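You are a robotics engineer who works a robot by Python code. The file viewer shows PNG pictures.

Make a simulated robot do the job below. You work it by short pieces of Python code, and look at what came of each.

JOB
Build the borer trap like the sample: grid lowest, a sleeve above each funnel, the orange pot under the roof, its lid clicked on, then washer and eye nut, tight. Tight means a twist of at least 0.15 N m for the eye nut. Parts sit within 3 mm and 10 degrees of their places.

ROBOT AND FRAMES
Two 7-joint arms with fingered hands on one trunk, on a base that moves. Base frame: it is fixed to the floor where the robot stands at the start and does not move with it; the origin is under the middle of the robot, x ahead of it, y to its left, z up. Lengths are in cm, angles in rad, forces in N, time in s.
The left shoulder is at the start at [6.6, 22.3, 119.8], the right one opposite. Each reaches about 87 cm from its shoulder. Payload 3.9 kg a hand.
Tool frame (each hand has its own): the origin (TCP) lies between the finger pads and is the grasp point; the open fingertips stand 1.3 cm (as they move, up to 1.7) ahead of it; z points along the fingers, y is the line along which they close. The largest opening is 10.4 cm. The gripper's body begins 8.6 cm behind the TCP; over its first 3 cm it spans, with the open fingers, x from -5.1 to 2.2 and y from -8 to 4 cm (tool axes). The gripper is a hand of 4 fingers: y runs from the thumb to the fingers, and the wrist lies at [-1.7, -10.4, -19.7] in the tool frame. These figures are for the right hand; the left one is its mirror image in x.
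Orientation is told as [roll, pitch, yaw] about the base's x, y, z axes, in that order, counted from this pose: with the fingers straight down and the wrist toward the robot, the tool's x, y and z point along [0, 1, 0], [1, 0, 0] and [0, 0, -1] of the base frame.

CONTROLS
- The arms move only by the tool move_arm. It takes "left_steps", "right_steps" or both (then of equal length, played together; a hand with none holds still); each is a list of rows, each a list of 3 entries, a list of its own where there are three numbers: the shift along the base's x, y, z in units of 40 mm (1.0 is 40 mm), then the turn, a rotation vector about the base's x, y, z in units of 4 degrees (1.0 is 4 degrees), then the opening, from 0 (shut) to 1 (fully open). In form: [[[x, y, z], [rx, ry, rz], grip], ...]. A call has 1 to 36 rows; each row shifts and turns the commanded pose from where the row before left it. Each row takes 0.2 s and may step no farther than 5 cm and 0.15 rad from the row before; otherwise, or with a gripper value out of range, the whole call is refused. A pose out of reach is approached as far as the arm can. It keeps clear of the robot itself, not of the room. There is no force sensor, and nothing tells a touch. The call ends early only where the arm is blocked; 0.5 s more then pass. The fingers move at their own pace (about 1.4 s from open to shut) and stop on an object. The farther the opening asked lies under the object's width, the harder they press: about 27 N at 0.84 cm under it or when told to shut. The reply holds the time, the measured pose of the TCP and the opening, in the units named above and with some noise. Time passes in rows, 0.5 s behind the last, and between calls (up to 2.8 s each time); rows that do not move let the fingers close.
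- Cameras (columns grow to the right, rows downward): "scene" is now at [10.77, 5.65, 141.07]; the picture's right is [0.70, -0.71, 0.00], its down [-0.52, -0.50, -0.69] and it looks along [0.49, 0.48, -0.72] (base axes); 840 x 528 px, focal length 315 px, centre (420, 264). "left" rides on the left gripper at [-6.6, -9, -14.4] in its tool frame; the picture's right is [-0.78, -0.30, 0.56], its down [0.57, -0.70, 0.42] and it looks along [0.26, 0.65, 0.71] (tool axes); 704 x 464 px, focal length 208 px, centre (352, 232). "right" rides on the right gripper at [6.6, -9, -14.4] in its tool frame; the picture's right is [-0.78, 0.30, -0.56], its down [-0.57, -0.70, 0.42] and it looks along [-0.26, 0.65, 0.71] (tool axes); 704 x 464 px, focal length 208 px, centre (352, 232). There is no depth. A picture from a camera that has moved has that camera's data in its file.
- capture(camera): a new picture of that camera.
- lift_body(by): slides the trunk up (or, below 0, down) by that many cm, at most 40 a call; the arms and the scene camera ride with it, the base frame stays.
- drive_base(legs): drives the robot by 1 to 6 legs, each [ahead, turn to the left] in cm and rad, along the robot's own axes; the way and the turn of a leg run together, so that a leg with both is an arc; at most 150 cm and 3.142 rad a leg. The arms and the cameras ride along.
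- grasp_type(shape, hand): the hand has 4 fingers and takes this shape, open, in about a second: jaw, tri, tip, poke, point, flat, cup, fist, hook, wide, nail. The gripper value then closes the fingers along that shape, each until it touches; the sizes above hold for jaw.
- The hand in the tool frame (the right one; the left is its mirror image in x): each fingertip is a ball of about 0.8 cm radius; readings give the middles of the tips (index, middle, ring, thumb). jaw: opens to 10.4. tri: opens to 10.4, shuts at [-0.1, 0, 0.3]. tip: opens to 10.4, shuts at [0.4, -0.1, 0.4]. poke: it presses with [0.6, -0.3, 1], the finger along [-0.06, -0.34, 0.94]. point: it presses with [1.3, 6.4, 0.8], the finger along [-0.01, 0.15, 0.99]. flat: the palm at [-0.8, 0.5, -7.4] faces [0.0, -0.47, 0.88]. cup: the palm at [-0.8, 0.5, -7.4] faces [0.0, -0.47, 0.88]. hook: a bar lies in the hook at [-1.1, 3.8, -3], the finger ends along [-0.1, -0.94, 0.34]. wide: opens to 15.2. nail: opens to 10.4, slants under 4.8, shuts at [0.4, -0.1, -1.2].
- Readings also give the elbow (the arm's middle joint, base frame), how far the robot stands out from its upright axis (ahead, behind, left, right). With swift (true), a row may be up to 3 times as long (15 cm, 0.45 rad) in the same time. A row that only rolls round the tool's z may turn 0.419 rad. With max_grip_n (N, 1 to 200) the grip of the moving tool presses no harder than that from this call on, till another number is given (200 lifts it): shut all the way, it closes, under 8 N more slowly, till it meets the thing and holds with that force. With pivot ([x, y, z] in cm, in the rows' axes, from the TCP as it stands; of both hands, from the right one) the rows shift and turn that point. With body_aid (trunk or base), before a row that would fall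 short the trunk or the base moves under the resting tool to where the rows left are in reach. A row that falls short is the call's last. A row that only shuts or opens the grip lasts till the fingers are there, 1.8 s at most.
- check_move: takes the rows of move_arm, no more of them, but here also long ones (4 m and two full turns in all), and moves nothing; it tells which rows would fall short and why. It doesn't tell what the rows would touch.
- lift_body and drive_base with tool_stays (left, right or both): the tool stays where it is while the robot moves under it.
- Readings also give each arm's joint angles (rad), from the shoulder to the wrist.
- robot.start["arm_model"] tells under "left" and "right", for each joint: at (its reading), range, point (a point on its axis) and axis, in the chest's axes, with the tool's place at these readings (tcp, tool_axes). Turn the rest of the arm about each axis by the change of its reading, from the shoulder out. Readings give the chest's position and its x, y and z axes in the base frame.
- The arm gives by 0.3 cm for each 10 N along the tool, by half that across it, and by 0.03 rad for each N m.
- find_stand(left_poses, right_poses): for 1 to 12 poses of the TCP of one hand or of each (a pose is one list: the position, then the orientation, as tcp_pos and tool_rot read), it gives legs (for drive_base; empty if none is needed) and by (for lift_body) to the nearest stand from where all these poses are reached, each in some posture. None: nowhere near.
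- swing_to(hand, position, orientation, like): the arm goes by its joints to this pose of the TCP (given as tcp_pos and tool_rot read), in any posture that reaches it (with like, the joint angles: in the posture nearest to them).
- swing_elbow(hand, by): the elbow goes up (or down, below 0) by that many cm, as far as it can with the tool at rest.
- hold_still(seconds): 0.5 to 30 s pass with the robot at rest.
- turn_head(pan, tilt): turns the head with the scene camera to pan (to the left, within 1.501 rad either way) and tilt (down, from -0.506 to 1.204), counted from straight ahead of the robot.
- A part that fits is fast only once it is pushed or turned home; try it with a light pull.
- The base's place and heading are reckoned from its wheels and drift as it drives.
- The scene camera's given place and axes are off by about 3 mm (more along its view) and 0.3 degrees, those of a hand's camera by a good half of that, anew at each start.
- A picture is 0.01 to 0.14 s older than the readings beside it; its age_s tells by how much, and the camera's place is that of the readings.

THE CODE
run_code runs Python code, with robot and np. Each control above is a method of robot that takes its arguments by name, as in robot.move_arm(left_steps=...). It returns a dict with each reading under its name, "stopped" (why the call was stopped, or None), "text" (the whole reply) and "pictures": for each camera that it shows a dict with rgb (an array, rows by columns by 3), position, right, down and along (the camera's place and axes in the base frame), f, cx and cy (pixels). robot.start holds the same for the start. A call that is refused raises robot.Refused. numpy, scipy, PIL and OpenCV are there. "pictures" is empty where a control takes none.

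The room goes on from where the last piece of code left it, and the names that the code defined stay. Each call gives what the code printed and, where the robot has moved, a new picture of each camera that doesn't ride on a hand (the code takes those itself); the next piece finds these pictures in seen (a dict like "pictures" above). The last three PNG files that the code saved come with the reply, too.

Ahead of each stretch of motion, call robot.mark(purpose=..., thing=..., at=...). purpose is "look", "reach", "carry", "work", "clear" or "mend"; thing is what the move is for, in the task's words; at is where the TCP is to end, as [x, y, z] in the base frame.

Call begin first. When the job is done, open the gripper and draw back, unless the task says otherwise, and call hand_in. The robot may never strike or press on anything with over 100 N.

Request:
begin()

```text
The code runs in /workdir/runs/start0.
clock: 0.0
left_tcp_pos: [34.92, 49.6, 126.43]
left_tool_rot: [0.0, -0.001, 0.001]
left_gripper_width: 10.36
left_shape: jaw
left_fingertips: [[-1.16, 5.92, 0.34], [1.13, 5.95, 0.41], [3.53, 5.94, -0.02], [0.06, -6.07, 0.12]]
left_joint angles: [-0.208, 1.365, 1.199, 2.049, 1.649, -1.927, 0.276]
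left_elbow: [5.37, 51.51, 116.63]
right_tcp_pos: [43.08, 7.75, 130.16]
right_tool_rot: [0.0, -0.002, 0.002]
right_gripper_width: 10.38
right_shape: jaw
right_fingertips: [[1.19, 5.86, 0.36], [-1.04, 6.03, 0.44], [-3.52, 5.86, 0.05], [0.04, -6.01, 0.1]]
right_joint angles: [1.967, 0.667, -0.894, 1.559, -1.744, 1.916, -1.883]
right_elbow: [33.72, -25.75, 136.76]
trunk travel left (down, up): [-65.0, 29.0]
robot x, y, heading: [-0.07, -0.26, -0.0]
stands out: [50.8, 23.5, 57.1, 32.7]
chest position: [-0.0, -0.02, 119.58]
chest axes: [[1.0, 0.0, -0.0001], [0.0, 1.0, -0.0002], [0.0001, 0.0002, 1.0]]
head pan, tilt: [0.775, 0.805]
at 0 s; pictures: scene
```

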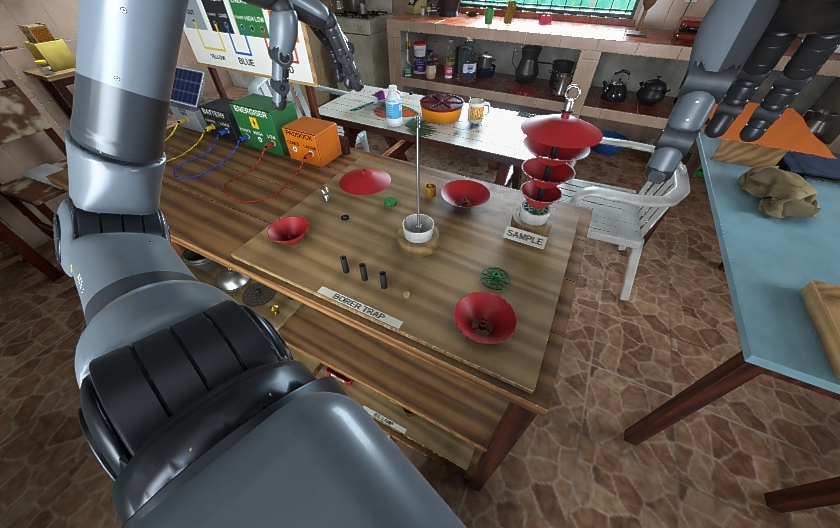

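```python
from PIL import Image
import cv2, json
print(robot.start.keys())
print(robot.start['arm_model'])
p=robot.start['pictures']['scene']
print({k:v for k,v in p.items() if k!='rgb'})
def crop(p,x0,y0,x1,y1,s,name):
    im=Image.fromarray(p['rgb'][y0:y1,x0:x1]).resize(((x1-x0)*s,(y1-y0)*s),Image.BICUBIC); im.save(name)
crop(p,230,70,620,400,4,'a.png')
crop(p,480,70,630,260,7,'b.png')
print([m for m in dir(robot) if not m.startswith('_')])
```

```text
dict_keys(['stopped', 'text', 'clock', 'left_tcp_pos', 'left_tool_rot', 'left_gripper_width', 'left_shape', 'left_fingertips', 'left_joint angles', 'left_elbow', 'right_tcp_pos', 'right_tool_rot', 'right_gripper_width', 'right_shape', 'right_fingertips', 'right_joint angles', 'right_elbow', 'trunk travel left (down, up)', 'robot x, y, heading', 'stands out', 'chest position', 'chest axes', 'head pan, tilt', 'pictures', 'arm_model'])
{'left': {'at': [-0.20735, 1.36415, 1.19852, 2.04919, 1.64881, -1.92632, 0.27594], 'range': [[-1.15192, 2.96706], [-0.40143, 2.56563], [-2.56563, 2.56563], [0.03491, 2.51327], [-2.86234, 2.86234], [-2.00713, 2.00713], [-3.00197, 3.00197]], 'point': [[6.98, 15.33, 0.01], [6.56, 22.27, 0.05], [5.69, 30.73, -1.64], [5.23, 51.13, -3.13], [11.26, 51.23, 6.43], [24.43, 51.23, 26.47], [27.75, 51.23, 22.08]], 'axis': [[0.0, -0.9553, -0.2957], [0.9786, 0.0609, -0.1965], [0.0998, -0.9757, 0.195], [0.8461, -0.0199, -0.5326], [-0.5107, 0.2555, -0.8209], [-0.2179, -0.9621, -0.164], [-0.6019, 0.0002, 0.7986]], 'slides': [False, False, False, False, False, False, False], 'tcp': [34.88, 49.54, 6.82], 'tool_axes': [[0.0003, 1.0, 0.0], [1.0, -0.0003, 0.0001], [0.0001, 0.0, -1.0]]}, 'right': {'at': [1.96734, 0.66724, -0.89448, 1.55823, -1.74411, 1.9169, -1.88391], 'range': [[-1.15192, 2.96706], [-0.40143, 2.56563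], [-2.56563, 2.56563], [0.03491, 2.51327], [-2.86234, 2.86234], [-2.00713, 2.00713], [-3.00197, 3.00197]], 'point': [[6.98, -15.38, 0.01], [8.88, -21.49, 2.72], [16.35, -23.54, 6.63], [33.82, -25.65, 17.07], [36.68, -16.63, 23.25], [32.63, 6.01, 30.05], [35.94, 6.01, 25.66]], 'axis': [[0.0, -0.9554, 0.2953], [0.3864, -0.2724, -0.8812], [0.8608, -0.2365, 0.4506], [-0.5086, -0.3713, 0.7768], [0.0272, 0.8948, 0.4456], [-0.76, 0.308, -0.5723], [0.6017, 0.0003, -0.7988]], 'slides': [False, False, False, False, False, False, False], 'tcp': [43.07, 7.69, 10.4], 'tool_axes': [[-0.0001, 1.0, 0.0003], [1.0, 0.0001, -0.0002], [-0.0002, 0.0003, -1.0]]}}
{'position': array([ 10.77,   5.65, 141.07]), 'right': array([ 0.6998, -0.7143,  0.    ]), 'down': array([-0.5152, -0.5048, -0.6927]), 'along': array([ 0.4948,  0.4847, -0.7212]), 'f': 315.1, 'cx': 420.0, 'cy': 264.0, 'age_s': 0.021}
['Refused', 'start']
at 0 s; pictures: a.png, b.png
```

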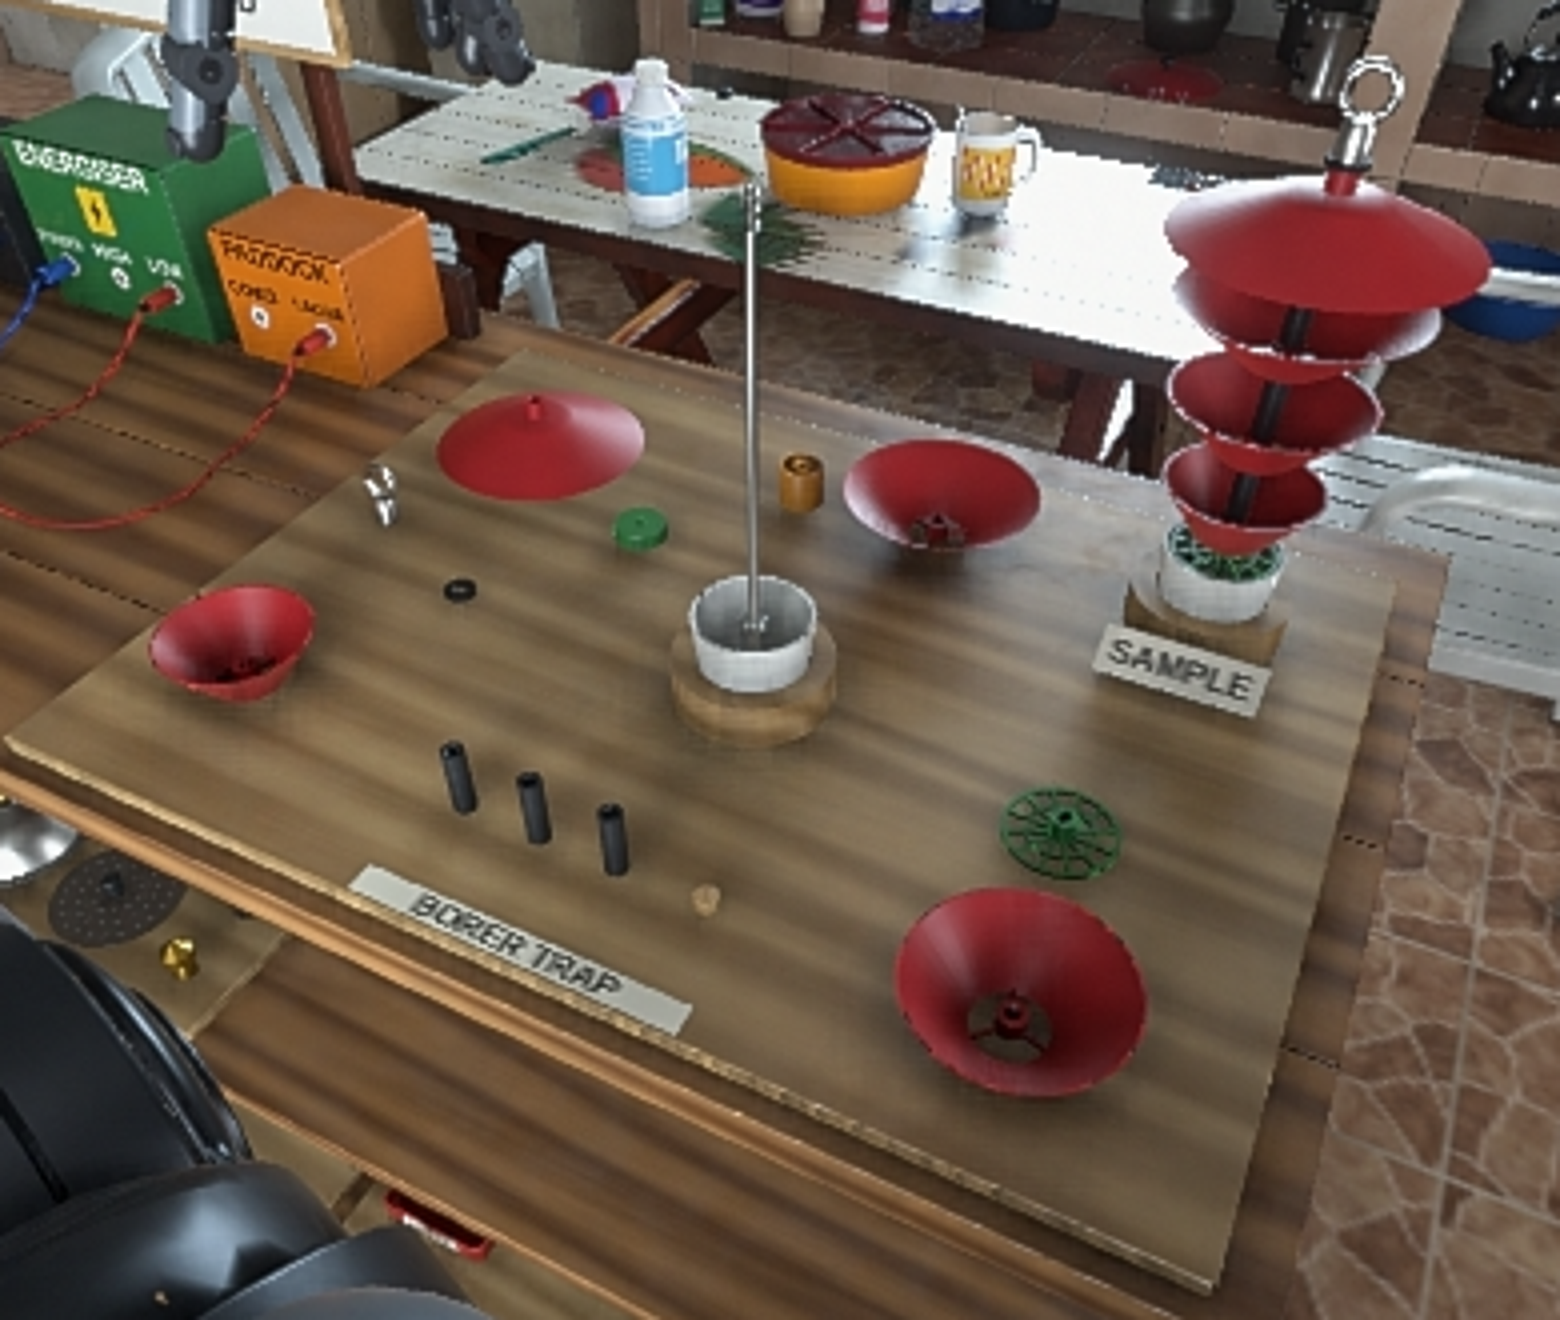

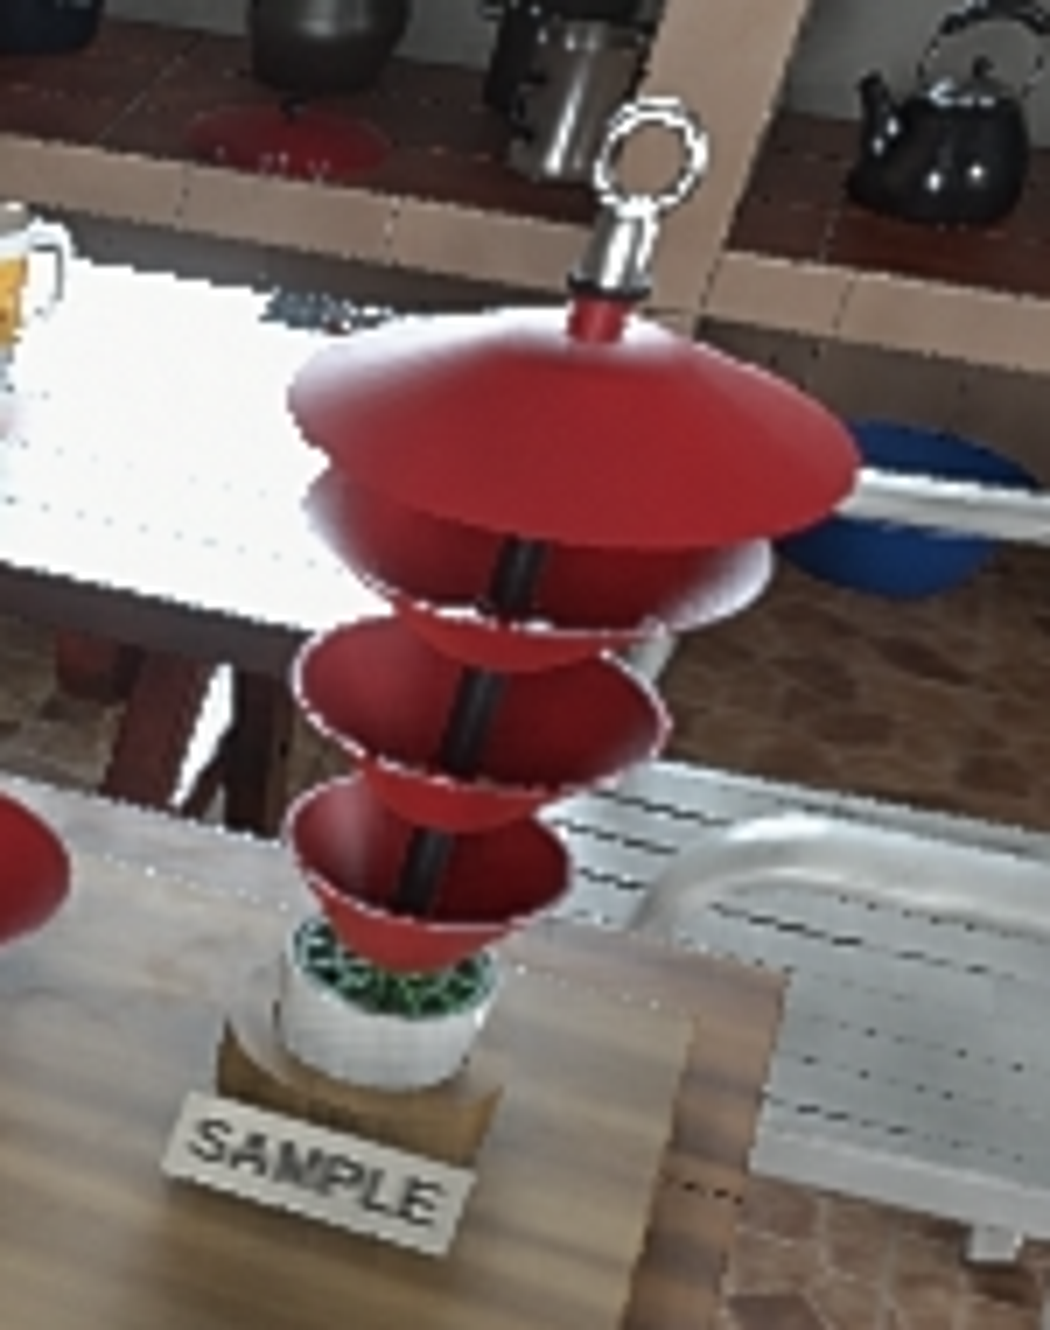

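```python
def cap(c):
    r=robot.capture(camera=c); return r['pictures'][c]
L0=cap('left'); R0=cap('right'); S0=cap('scene')
for n,q in (('l',L0),('r',R0)):
    print({k:v for k,v in q.items() if k!='rgb'})
    crop(q,0,0,704,464,2,n+'.png')
```

```text
{'position': array([ 25.9 ,  42.99, 140.81]), 'right': array([-0.2965, -0.7759, -0.5568]), 'down': array([-0.7009,  0.5729, -0.4249]), 'along': array([ 0.6487,  0.2642, -0.7137]), 'f': 208.3, 'cx': 352.0, 'cy': 232.0, 'age_s': 0.015}
{'position': array([ 34.08,  14.61, 144.52]), 'right': array([ 0.2961, -0.7765,  0.5561]), 'down': array([-0.7023, -0.5715, -0.4242]), 'along': array([ 0.6473, -0.265 , -0.7147]), 'f': 208.3, 'cx': 352.0, 'cy': 232.0, 'age_s': 0.046}
at 0 s; pictures: l.png, r.png
```

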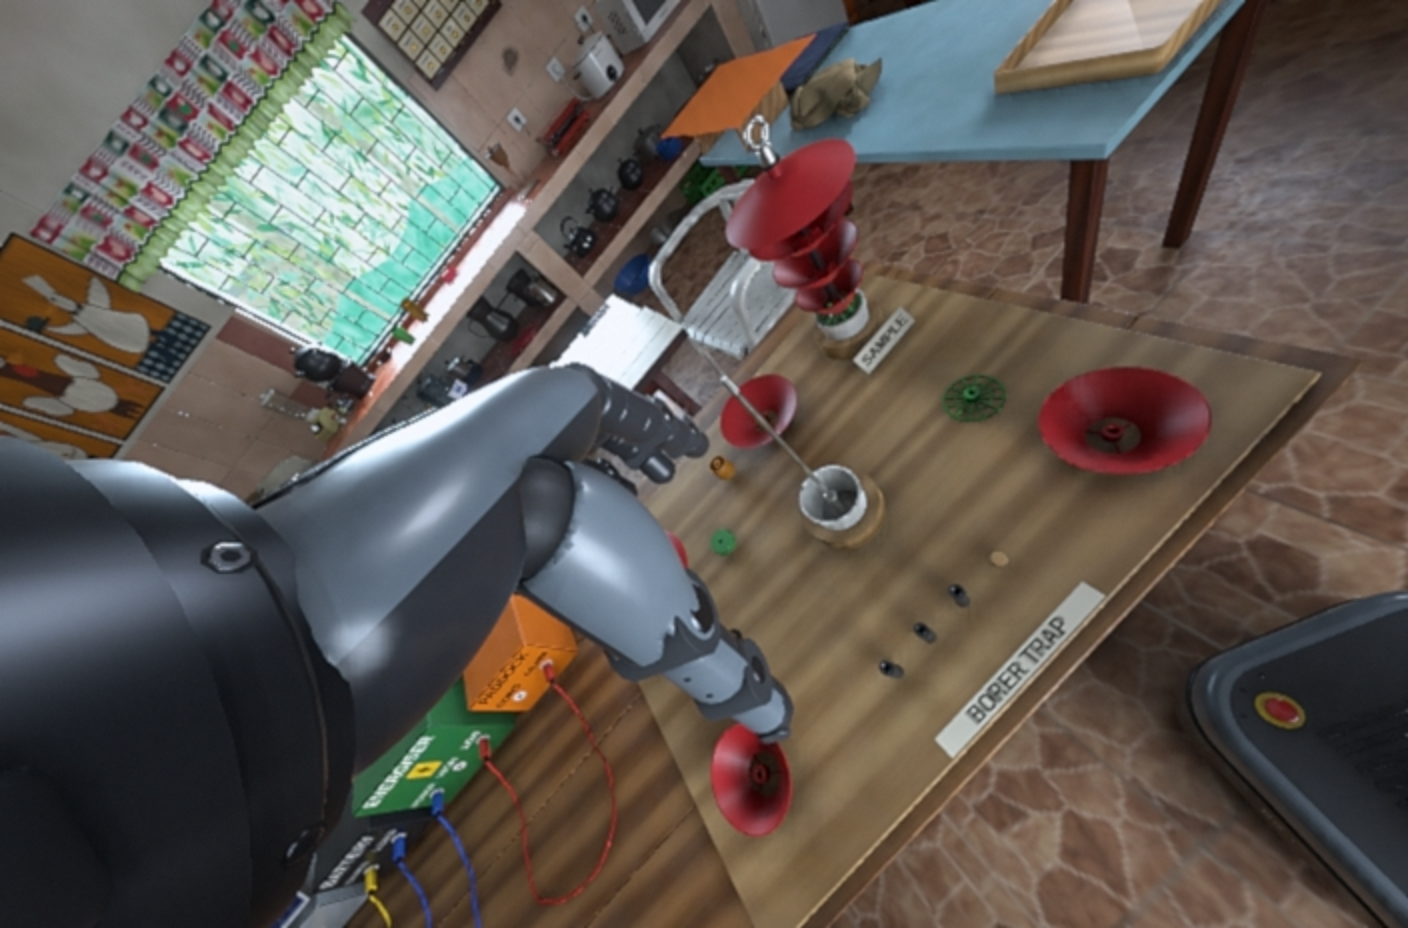

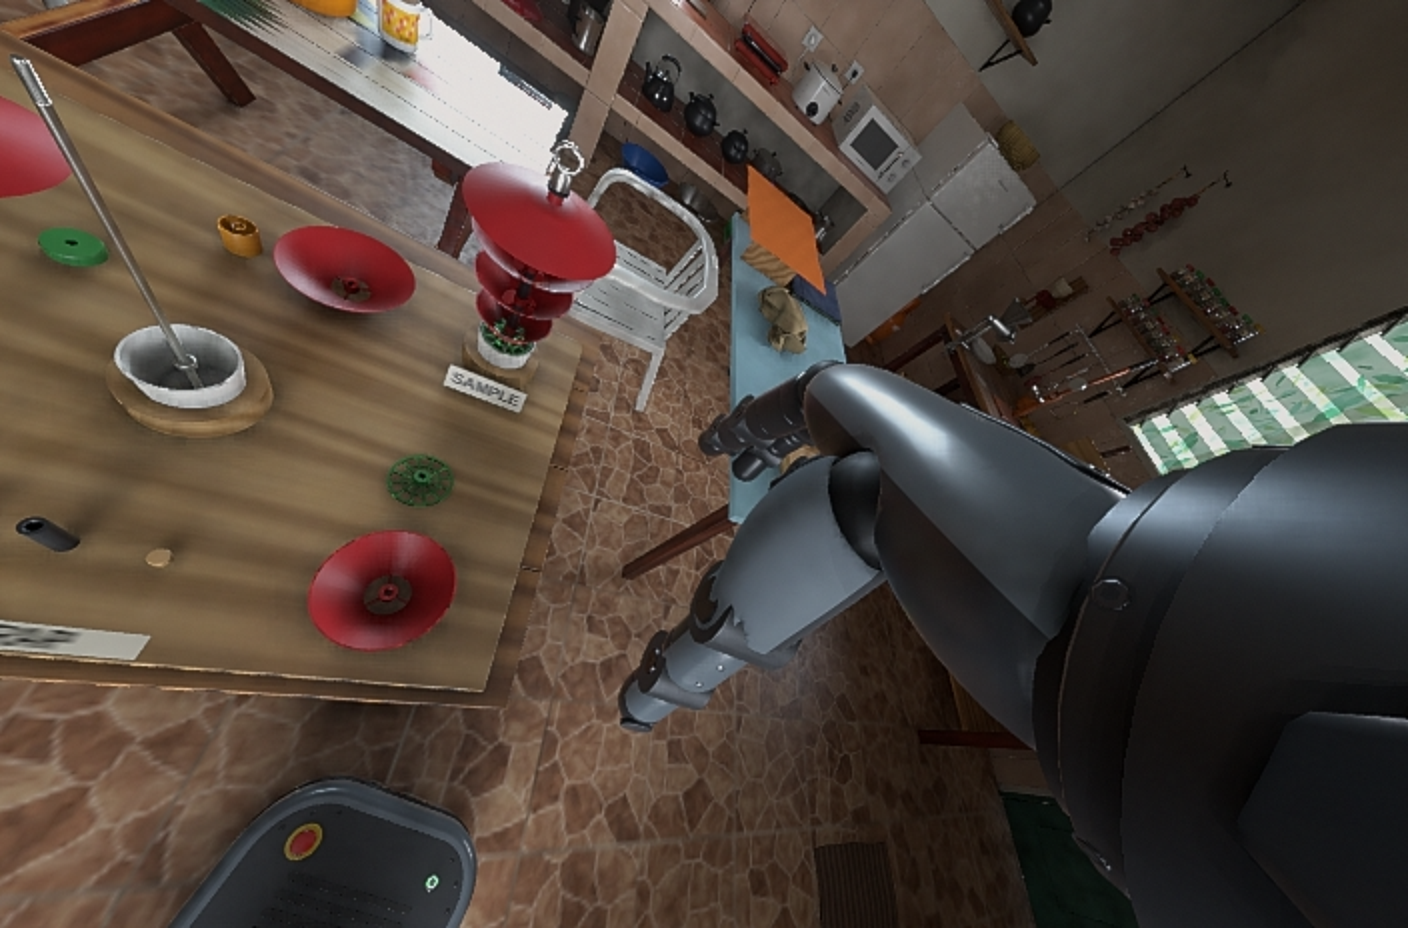

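```python
from PIL import ImageDraw
from scipy.spatial.transform import Rotation as Rot
from scipy.optimize import least_squares
np.set_printoptions(precision=2,suppress=True,linewidth=150)
def ray(p,u,v):
    d=np.array(p['along'])+np.array(p['right'])*(u-p['cx'])/p['f']+np.array(p['down'])*(v-p['cy'])/p['f']
    return np.array(p['position'],float),d/np.linalg.norm(d)
def proj(p,X):
    X=np.asarray(X,float)-p['position']
    z=X@p['along']
    return np.stack([p['cx']+p['f']*(X@p['right'])/z,p['cy']+p['f']*(X@p['down'])/z],-1)
def tri(*obs):
    A=np.zeros((3,3));b=np.zeros(3)
    for p,u,v in obs:
        o,d=ray(p,u,v);M=np.eye(3)-np.outer(d,d);A+=M;b+=M@o
    X=np.linalg.solve(A,b)
    return X,[np.round(proj(p,X)-[u,v],1) for p,u,v in obs]
def onz(p,u,v,z):
    o,d=ray(p,u,v);return o+d*(z-o[2])/d[2]
def zoom(p,x0,y0,x1,y1,s,name=None,tick=10,pts=None,lines=None,gain=1.0):
    x0=int(max(0,x0));y0=int(max(0,y0));x1=int(min(p['rgb'].shape[1],x1));y1=int(min(p['rgb'].shape[0],y1))
    a=p['rgb'][y0:y1,x0:x1]
    if gain!=1: a=(255*(a/255.)**(1/gain)).astype(np.uint8)
    im=Image.fromarray(a).resize(((x1-x0)*s,(y1-y0)*s),Image.BICUBIC)
    d=ImageDraw.Draw(im)
    if tick:
        for x in range((x0//tick+1)*tick,x1,tick):
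            d.line([((x-x0)*s,0),((x-x0)*s,8)],fill=(255,255,0)); d.text(((x-x0)*s+2,8),str(x),fill=(255,255,0))
        for y in range((y0//tick+1)*tick,y1,tick):
            d.line([(0,(y-y0)*s),(8,(y-y0)*s)],fill=(255,255,0)); d.text((10,(y-y0)*s-5),str(y),fill=(255,255,0))
    if pts is not None:
        for X in pts:
            u,v=proj(p,X) if len(X)==3 else X
            u=(u-x0)*s;v=(v-y0)*s
            d.line([(u-5,v),(u+5,v)],fill=(0,255,255));d.line([(u,v-5),(u,v+5)],fill=(0,255,255))
    if lines is not None:
        for Ls in lines:
            q=(proj(p,Ls)-[x0,y0])*s
            d.line([tuple(t) for t in q],fill=(0,255,255))
    if name: im.save(name)
    return im
def circ(c,r,n=48):
    t=np.linspace(0,2*np.pi,n+1);return np.array(c)+r*np.stack([np.cos(t),np.sin(t),0*t],1)
T={
'rodtop':[(S0,418.3,116),(L0,362.5,189),(R0,9.5,29.5)],
'rodcollar':[(S0,418.8,226.5),(L0,414.5,247.5),(R0,93.5,180.5)],
'gridtop':[(S0,496.7,274),(L0,485.5,196.7),(R0,211,236.5)],
'funhub':[(S0,483.3,323),(L0,556,215.5),(R0,194.5,296)],
'corner':[(S0,533,391.5),(L0,660,187),(R0,242,345)],
'peg':[(S0,406.5,294.5),(L0,499.5,279),(R0,79,278.5)],
'sl3':[(S0,382.5,272.5),(L0,478,296),(R0,15,262)],
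'sl2':[(S0,362.5,264.5),(L0,460,314.5)],
'sl1':[(S0,343.2,257),(L0,442.5,333)],
'lid':[(S0,390,200.5),(L0,361.5,270.5),(R0,35.5,121)],
'pot':[(S0,430.5,186),(L0,359,232),(R0,119,113)],
'eyeS':[(S0,573,92),(L0,378,66),(R0,283.5,79)],
}
for k,v in T.items(): print(k,*tri(*v))
```

```text
rodtop [ 51.56  46.5  119.24] [array([-1.9, -2. ]), array([ 0.1, -0. ]), array([7.6, 5.6])]
rodcollar [51.91 46.83 93.77] [array([-1.4, -1.5]), array([0.2, 0.5]), array([4.1, 1.6])]
gridtop [55.33 26.33 90.09] [array([-1.6, -1.2]), array([-0.7,  0. ]), array([2. , 1.7])]
funhub [43.03 20.65 90.12] [array([-1. , -0.7]), array([-0.3,  0.1]), array([1.3, 0.5])]
corner [38.89  7.   88.91] [array([-0. , -0.9]), array([-1.2,  0.6]), array([0.5, 1. ])]
peg [37.79 36.43 89.76] [array([-1.3, -1.1]), array([-0.2,  0.1]), array([3.3, 1. ])]
sl3 [36.19 41.82 93.56] [array([-1.9, -0.9]), array([-0.4, -0.6]), array([4.3, 1.2])]
sl2 [34.95 46.55 93.04] [array([-0.8,  0.3]), array([-0.2, -1. ])]
sl1 [33.48 51.36 92.97] [array([-0.8,  0.3]), array([-0.2, -1. ])]
lid [57.45 63.79 90.01] [array([-1.7, -1. ]), array([-0.1, -0.4]), array([4.1, 2.4])]
pot [68.78 58.93 91.69] [array([-1.6, -0.9]), array([ 0.1, -0.1]), array([3. , 1.8])]
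eyeS [ 76.62  30.47 121.17] [array([-1.5, -2.6]), array([0.8, 1.8]), array([2.4, 1.9])]
at 0 s; pictures: none, as the robot has not moved
```

```python
zoom(R0,0,10,150,230,6,'a.png')
zoom(R0,130,60,320,340,5,'b.png')
zoom(L0,340,50,620,350,5,'c.png')
```

```text
at 0 s; pictures: a.png, b.png, c.png
```

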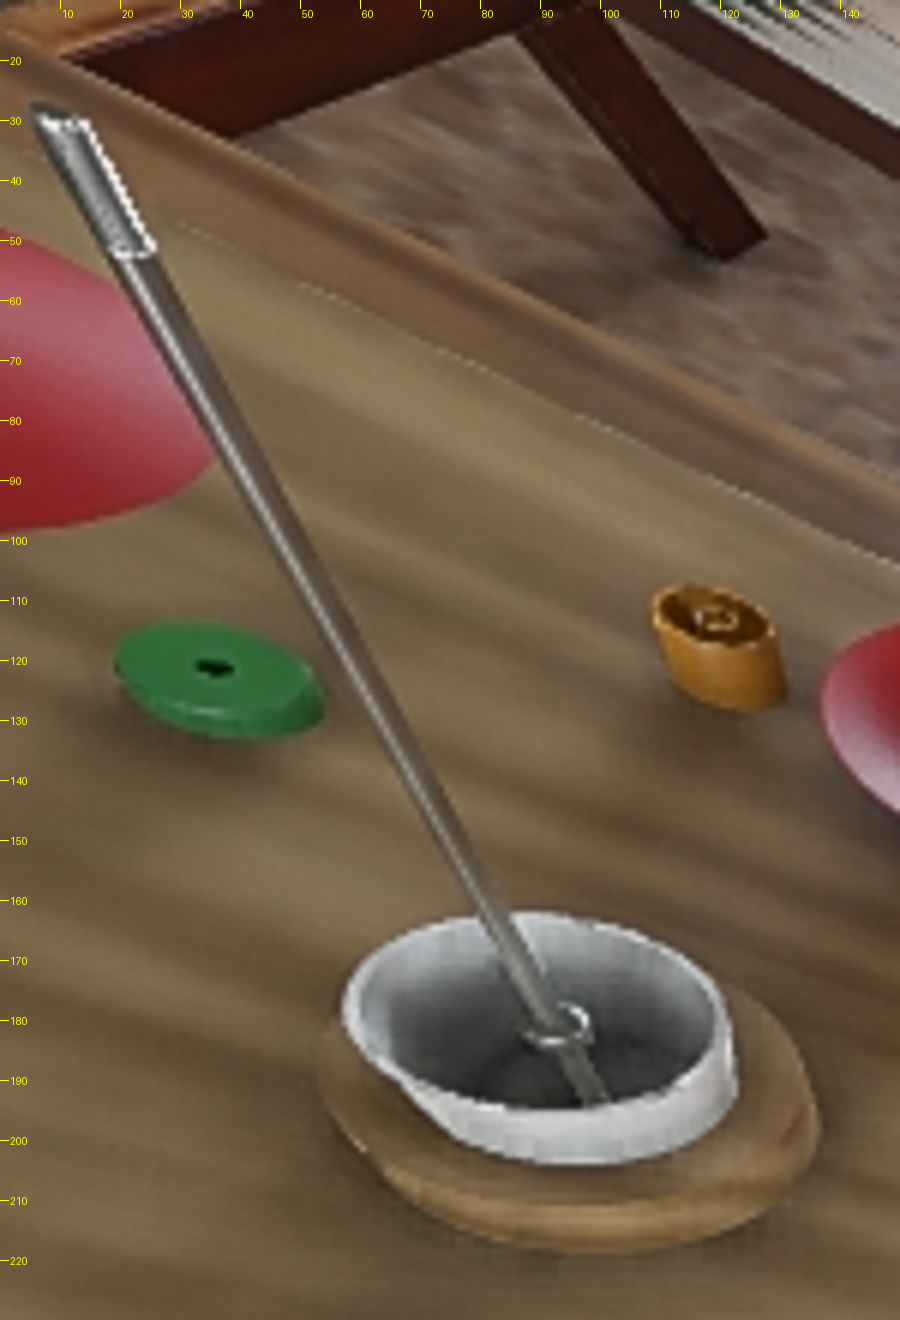

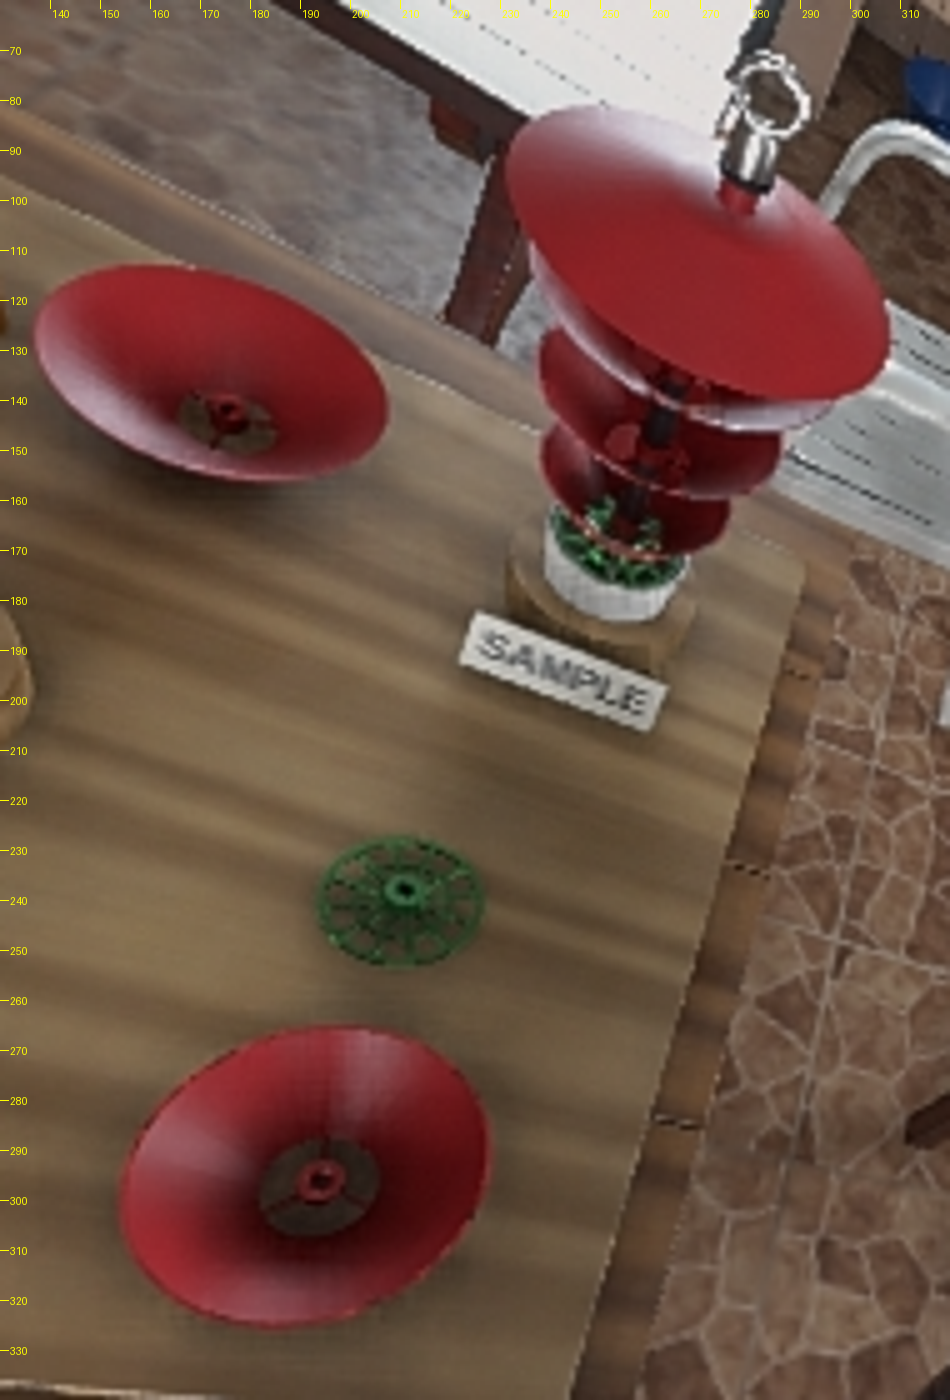

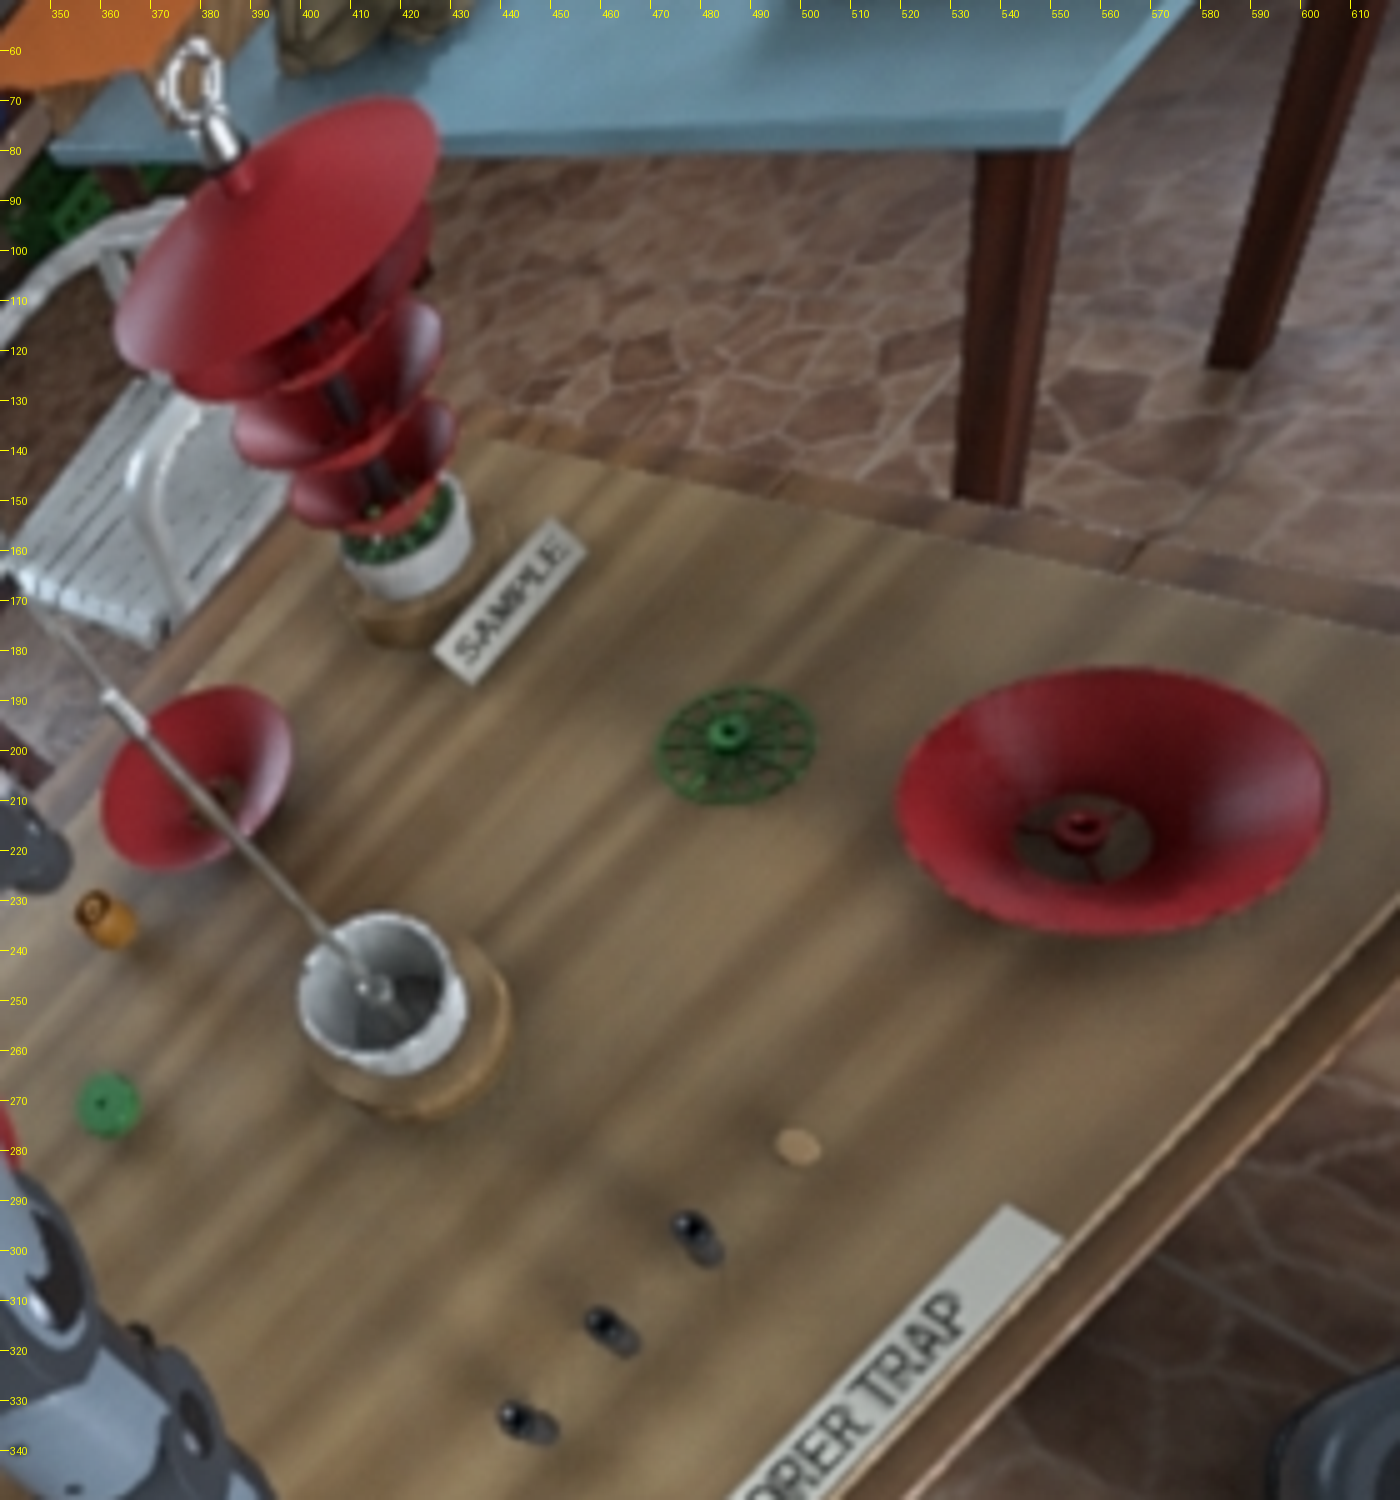

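```python
ZB=88.3
for k,(u,v) in dict(cornerFR=(533,391.5),cornerFL=(231.5,255.5),cornerBL=(361,157),cornerBR=(579,215),washer=(345,217.5),nut=(326.5,200),lid=(390,203),pot=(430.5,194),smallf=(289,236),farf=(464.5,203),roof=(365,181.5),grid=(495.5,278),nearf=(482.5,327),stand=(418.5,243),sample=(531,225)).items():
    print(k,onz(S0,u,v,ZB))
for k,(u,v) in dict(tFR=(548,412),tF2=(330,322),tF3=(172,238),tBR=(591,210)).items(): print(k,onz(S0,u,v,87))
print('leg foot',onz(S0,476,488,0),onz(S0,513,403,80))
print('blue leg',onz(S0,630,440,0))
for u,v in [(170,388),(150,392),(200,395),(228,403),(238,420),(236,460),(120,420),(88,462)]: print('base',onz(R0,u,v,22))
print(tri((R0,152,421),(L0,640,354.5)))
zoom(S0,160,200,620,528,3,'a.png',tick=20,gain=1.4)
```

```text
cornerFR [39.08  6.93 88.3 ]
cornerFL [17.54 75.18 88.3 ]
cornerBL [69.27 91.42 88.3 ]
cornerBR [90.6  23.09 88.3 ]
washer [45.23 67.82 88.3 ]
nut [46.39 78.3  88.3 ]
lid [58.22 64.11 88.3 ]
pot [69.61 58.95 88.3 ]
smallf [30.74 71.77 88.3 ]
farf [73.09 48.93 88.3 ]
roof [60.38 78.14 88.3 ]
grid [55.65 26.08 88.3 ]
nearf [43.34 20.51 88.3 ]
stand [51.87 46.44 88.3 ]
sample [77.63 30.19 88.3 ]
tFR [38.52  3.45 87.  ]
tF2 [23.52 43.61 87.  ]
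tF3 [ 9.67 94.29 87.  ]
tBR [97.18 22.12 87.  ]
leg foot [40.17  5.52  0.  ] [38.97  8.7  80.  ]
blue leg [ 96.5  -29.14   0.  ]
base [22.99 13.44 22.  ]
base [20.17 18.41 22.  ]
base [24.1   2.33 22.  ]
base [24.81 -9.29 22.  ]
base [ 21.09 -16.49  22.  ]
base [ 10.52 -23.09  22.  ]
base [11.51 20.61 22.  ]
base [ 1.41 20.33 22.  ]
(array([14.38, 11.89, 26.63]), [array([ 0.2, -0.4]), array([0.4, 0.2])])
at 0 s; pictures: a.png
```

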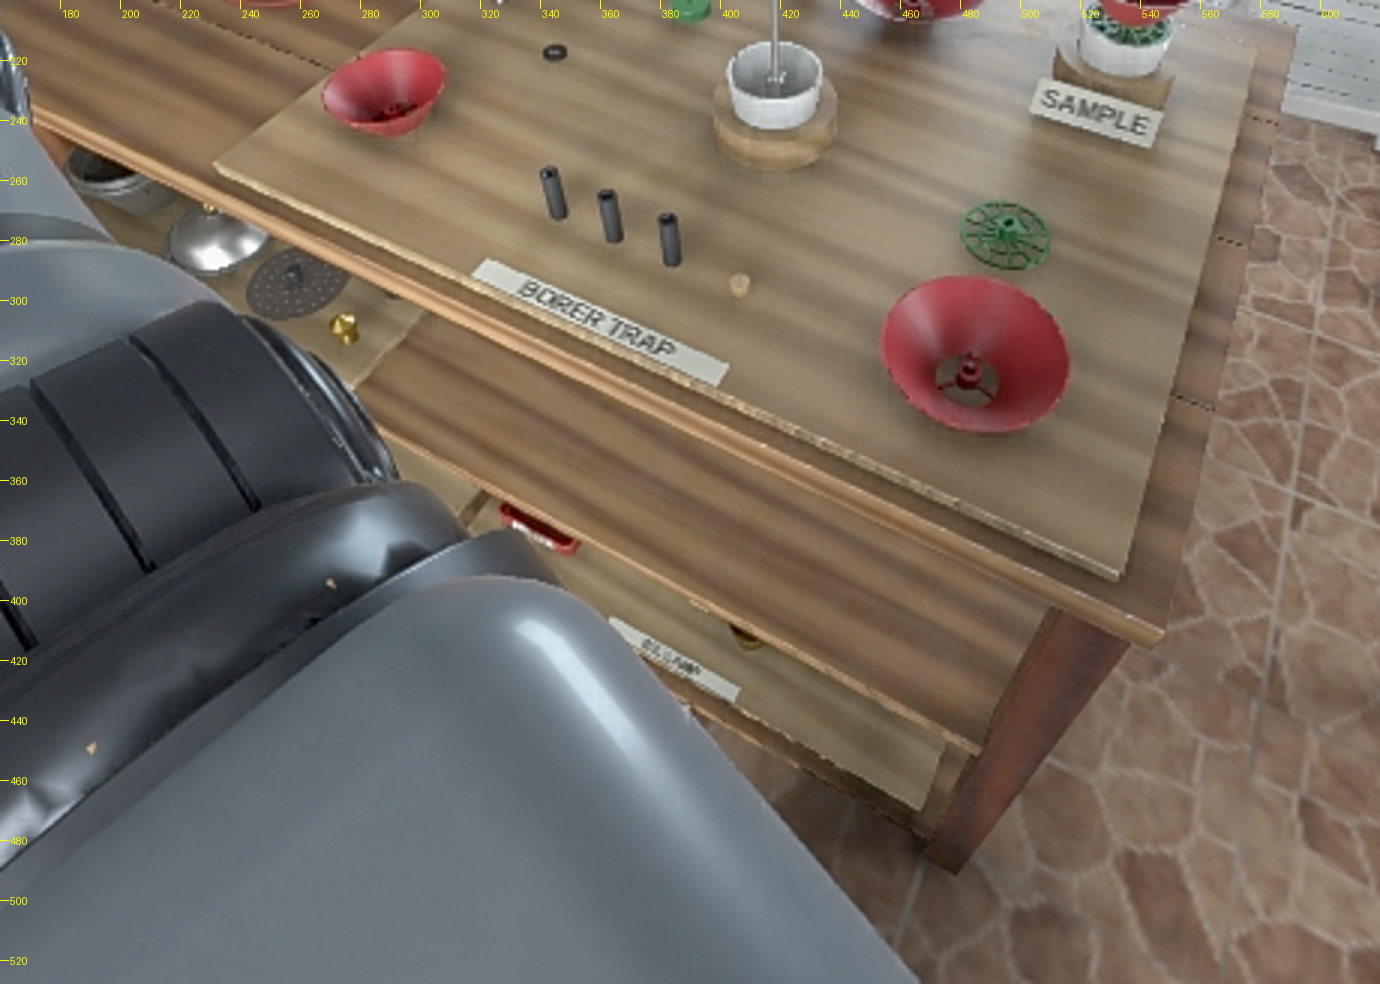

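```python
robot.mark(purpose="look",thing="the floor on the way to the board",at=[34.9,49.6,126.4])
r=robot.turn_head(pan=1.5,tilt=0.85)
print(r['text'])
```

```text
clock: 1.5
left_tcp_pos: [34.91, 49.6, 126.43]
left_tool_rot: [0.0, -0.001, 0.001]
left_gripper_width: 10.36
left_shape: jaw
left_fingertips: [[-1.16, 5.92, 0.34], [1.13, 5.95, 0.41], [3.53, 5.94, -0.02], [0.06, -6.07, 0.12]]
left_joint angles: [-0.208, 1.365, 1.199, 2.049, 1.649, -1.927, 0.276]
left_elbow: [5.37, 51.51, 116.63]
right_tcp_pos: [43.07, 7.76, 130.16]
right_tool_rot: [0.0, -0.002, 0.002]
right_gripper_width: 10.38
right_shape: jaw
right_fingertips: [[1.19, 5.86, 0.36], [-1.04, 6.03, 0.44], [-3.52, 5.86, 0.05], [0.04, -6.01, 0.1]]
right_joint angles: [1.967, 0.667, -0.894, 1.559, -1.744, 1.916, -1.883]
right_elbow: [33.72, -25.75, 136.76]
trunk travel left (down, up): [-65.0, 29.0]
robot x, y, heading: [-0.07, -0.26, -0.0]
stands out: [50.8, 23.5, 57.1, 32.7]
chest position: [-0.01, -0.02, 119.58]
chest axes: [[1.0, 0.0, -0.0001], [0.0, 1.0, -0.0002], [0.0001, 0.0002, 1.0]]
head pan, tilt: [1.501, 0.848]
at 1 s; pictures: scene
```

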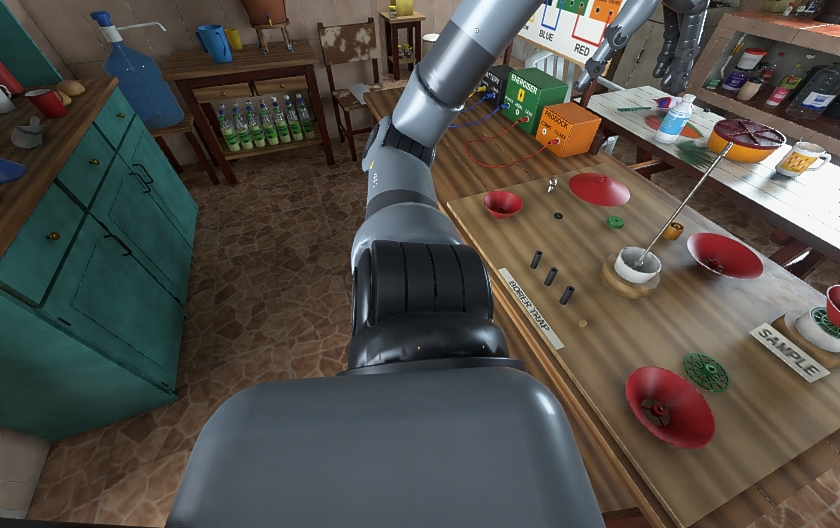

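```python
S1=seen['scene']
print({k:v for k,v in S1.items() if k!='rgb'})
print(onz(S1,177,398,0),onz(S1,198,208,0),onz(S1,50,440,0),onz(S1,112,78,90),onz(S1,0,262,90))
AM=robot.start['arm_model']
R_DOWN=np.array([[0,1,0],[1,0,0],[0,0,-1.]]).T
def rpy2R(rpy): return Rot.from_euler('xyz',rpy).as_matrix()@R_DOWN
def R2rpy(R): return Rot.from_matrix(R@R_DOWN.T).as_euler('xyz')
def rotm(a,t):
    a=a/np.linalg.norm(a);K=np.array([[0,-a[2],a[1]],[a[2],0,-a[0]],[-a[1],a[0],0]])
    return np.eye(3)+np.sin(t)*K+(1-np.cos(t))*K@K
def fk(h,q,full=False):
    m=AM[h];R=np.eye(3);t=np.zeros(3);P=[];A=[]
    for i in range(7):
        a=np.array(m['axis'][i]);p=np.array(m['point'][i])
        P.append(R@p+t);A.append(R@a)
        Ri=rotm(a,q[i]-m['at'][i]);t=R@(p-Ri@p)+t;R=R@Ri
    X=R@np.array(m['tcp'])+t;Rt=R@np.array(m['tool_axes']).T
    return (X,Rt,np.array(P),np.array(A)) if full else (X,Rt)
def ik(h,X,R,q0,n=150,w=0.02):
    rg=np.array(AM[h]['range']);q=np.array(q0,float);mid=rg.mean(1);half=(rg[:,1]-rg[:,0])/2
    for it in range(n):
        x,r,P,A=fk(h,q,True)
        e=np.r_[(X-x)/20,Rot.from_matrix(R@r.T).as_rotvec()]
        J=np.vstack([np.cross(A,x-P).T/20,A.T])
        Jp=J.T@np.linalg.inv(J@J.T+1e-3*np.eye(6))
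        g=-((q-mid)/half)**5/half
        dq=Jp@e+(np.eye(7)-np.linalg.pinv(J)@J)@g*(0.3 if it<n-10 else 0)
        dq*=min(1,0.3/np.abs(dq).max())
        q=np.clip(q+dq,rg[:,0],rg[:,1])
    x,r,P,A=fk(h,q,True)
    return q,np.linalg.norm(X-x)+20*np.linalg.norm(Rot.from_matrix(R@r.T).as_rotvec()),np.min(np.minimum(q-rg[:,0],rg[:,1]-q)),P[3]
D=np.pi/180
def Rz(a): return rotm(np.array([0,0,1.]),a)
def Rx(a): return rotm(np.array([1.,0,0]),a)
def Ry(a): return rotm(np.array([0,1.,0]),a)
qR=robot.start['right_joint angles'];qL=robot.start['left_joint angles']
for name,X in [('rodtop',[56,0,2]),('cup',[56,0,-25]),('grid',[53,-20.6,-30]),('sl',[40,0,-27]),('pot',[77,6.6,-29])]:
    for yaw in (-20,0,20,40):
      for th in (35,50):
        q,e,m,el=ik('right',np.array(X,float),Rz(yaw*D)@Rx(th*D)@R_DOWN,qR)
        print(name,yaw,th,q,round(e,2),round(m,2),el)
```

```text
{'position': array([  5.57,   7.84, 140.72]), 'right': array([ 1.  , -0.07, -0.  ]), 'down': array([-0.05, -0.75, -0.66]), 'along': array([ 0.05,  0.66, -0.75]), 'f': 315.1, 'cx': 420.0, 'cy': 264.0, 'age_s': 0.027}
[-96.14  61.66   0.  ] [-138.3   194.82    0.  ] [-139.57   48.43    0.  ] [-120.71  172.31   90.  ] [-81.64  59.29  90.  ]
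rodtop -20 35 [ 1.83  1.2  -1.29  1.86 -1.74  1.13 -1.38] 0.0 0.65 [ 28.34 -39.64  14.44]
rodtop -20 50 [ 1.59  1.29 -1.1   2.   -1.9   0.95 -1.2 ] 0.0 0.52 [ 27.12 -42.9   10.33]
rodtop 0 35 [ 1.57  1.21 -1.08  1.77 -1.54  1.   -1.93] 0.0 0.75 [ 28.85 -41.56   9.65]
rodtop 0 50 [ 1.28  1.24 -0.86  1.83 -1.54  0.82 -1.89] 0.0 0.68 [ 27.66 -43.93   4.49]
rodtop 20 35 [ 1.33  1.06 -0.82  1.59 -1.36  1.1  -2.47] 0.0 0.53 [ 31.26 -40.4    3.74]
rodtop 20 50 [ 1.07  0.96 -0.57  1.59 -1.35  1.07 -2.48] 0.0 0.52 [ 30.91 -40.41  -3.09]
rodtop 40 35 [ 1.25  0.83 -0.64  1.34 -1.29  1.34 -2.91] 0.0 0.09 [ 34.22 -36.15  -0.27]
rodtop 40 50 [ 1.11  0.72 -0.48  1.29 -1.25  1.37 -2.88] 0.0 0.12 [ 34.15 -34.92  -4.97]
cup -20 35 [ 1.35  1.01 -1.42  1.97 -2.46  0.96 -0.98] 0.0 0.4 [ 32.32 -39.19   1.98]
cup -20 50 [ 0.66  0.94 -0.81  2.03 -2.7   0.86 -1.22] 0.0 0.17 [ 24.97 -42.31 -12.26]
cup 0 35 [ 1.15  1.08 -1.25  1.85 -2.14  0.63 -1.67] 0.0 0.67 [ 29.82 -41.95  -1.43]
cup 0 50 [ 0.91  1.1  -1.12  1.81 -2.04  0.37 -1.79] 0.0 0.7 [ 26.92 -43.76  -5.59]
cup 20 35 [ 0.95  1.   -1.08  1.63 -1.54  0.61 -2.65] 0.0 0.36 [ 28.84 -41.72  -6.37]
cup 20 50 [ 0.56  0.75 -0.62  1.53 -1.51  0.79 -2.91] 0.0 0.1 [ 24.34 -39.03 -16.97]
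cup 40 35 [ 0.73  0.66 -0.63  1.37 -1.54  1.09 -3.  ] 5.23 0.0 [ 28.65 -36.02 -15.03]
cup 40 50 [ 0.63  0.46 -0.38  1.21 -1.54  1.26 -3.  ] 7.35 0.0 [ 27.29 -31.9  -19.27]
grid -20 35 [ 0.33  1.44 -0.62  2.03 -2.29  0.57 -1.64] 0.0 0.48 [ 14.32 -50.31  -3.9 ]
grid -20 50 [ 0.06  1.35 -0.46  1.93 -2.07  0.26 -1.88] 0.0 0.58 [ 10.77 -50.21  -7.35]
grid 0 35 [ 0.23  1.33 -0.55  1.8  -1.52  0.49 -2.75] 0.0 0.26 [ 13.54 -49.76  -7.34]
grid 0 50 [-0.04  0.79 -0.07  1.68 -1.54  0.83 -3.  ] 1.27 0.0 [  8.92 -42.73 -20.61]
grid 20 35 [ 0.17  0.87 -0.17  1.57 -1.56  1.07 -3.  ] 7.02 0.0 [ 14.47 -43.87 -18.13]
grid 20 50 [ 0.17  0.61  0.03  1.4  -1.55  1.29 -3.  ] 9.17 0.0 [ 14.95 -38.71 -22.73]
grid 40 35 [ 0.37  0.73 -0.15  1.29 -1.55  1.41 -3.  ] 15.41 0.0 [ 20.02 -40.49 -18.91]
grid 40 50 [ 0.43  0.59 -0.05  1.06 -1.53  1.59 -3.  ] 15.88 0.0 [ 22.01 -37.25 -20.31]
sl -20 35 [ 1.75  0.89 -1.87  2.44 -2.64  1.23 -0.3 ] 0.0 0.07 [ 34.34 -33.63  10.  ]
sl -20 50 [-0.09  0.73 -0.51  2.5  -2.86  1.01 -1.52] 5.59 0.0 [  6.95 -40.63 -22.57]
sl 0 35 [ 0.48  1.08 -0.77  2.39 -2.54  0.98 -1.59] 0.0 0.12 [ 20.04 -45.76 -11.86]
sl 0 50 [-0.    0.89 -0.45  2.31 -2.4   0.72 -1.98] 0.0 0.2 [  9.63 -43.94 -19.25]
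sl 20 35 [ 0.87  1.27 -1.15  2.22 -2.06  0.53 -2.01] 0.0 0.3 [ 23.51 -46.74  -3.17]
sl 20 50 [ 0.5   1.23 -0.97  2.1  -1.56  0.34 -2.6 ] 0.0 0.4 [ 18.8  -47.68  -8.76]
sl 40 35 [ 0.58  1.08 -0.86  2.   -1.54  0.75 -2.93] 0.0 0.07 [ 21.79 -45.29 -10.91]
sl 40 50 [ 0.22  0.71 -0.47  1.85 -1.54  1.06 -3.  ] 2.85 0.0 [ 15.84 -39.84 -21.56]
pot -20 35 [ 1.44  0.37 -1.58  0.71 -1.87  0.5  -1.65] 0.0 0.68 [ 37.84 -21.92  -2.09]
pot -20 50 [ 1.33  0.45 -1.49  0.82 -2.09  0.28 -1.4 ] 0.0 0.77 [ 37.27 -25.09  -4.36]
pot 0 35 [ 1.24  0.29 -1.14  0.47 -1.42  0.53 -2.8 ] 0.0 0.2 [ 36.62 -21.38  -7.5 ]
pot 0 50 [ 1.05  0.19 -0.63  0.42 -1.44  0.54 -3.  ] 3.71 0.0 [ 34.75 -20.84 -11.98]
pot 20 35 [ 1.58  0.19 -2.57  0.47  1.03  0.87 -3.  ] 33.66 0.0 [ 37.64 -17.9   -1.56]
pot 20 50 [ 1.44  0.21 -2.57  0.38  1.43  1.16 -3.  ] 41.17 0.0 [ 37.11 -19.7   -5.48]
pot 40 35 [ 1.65  0.25 -2.57  0.53  1.29  1.54 -3.  ] 56.67 0.0 [ 37.94 -18.84   1.07]
pot 40 50 [ 1.58  0.25 -2.57  0.57  1.4   1.53 -3.  ] 51.24 0.0 [ 37.86 -19.47  -1.11]
at 1 s; pictures: none, as the robot has not moved
```

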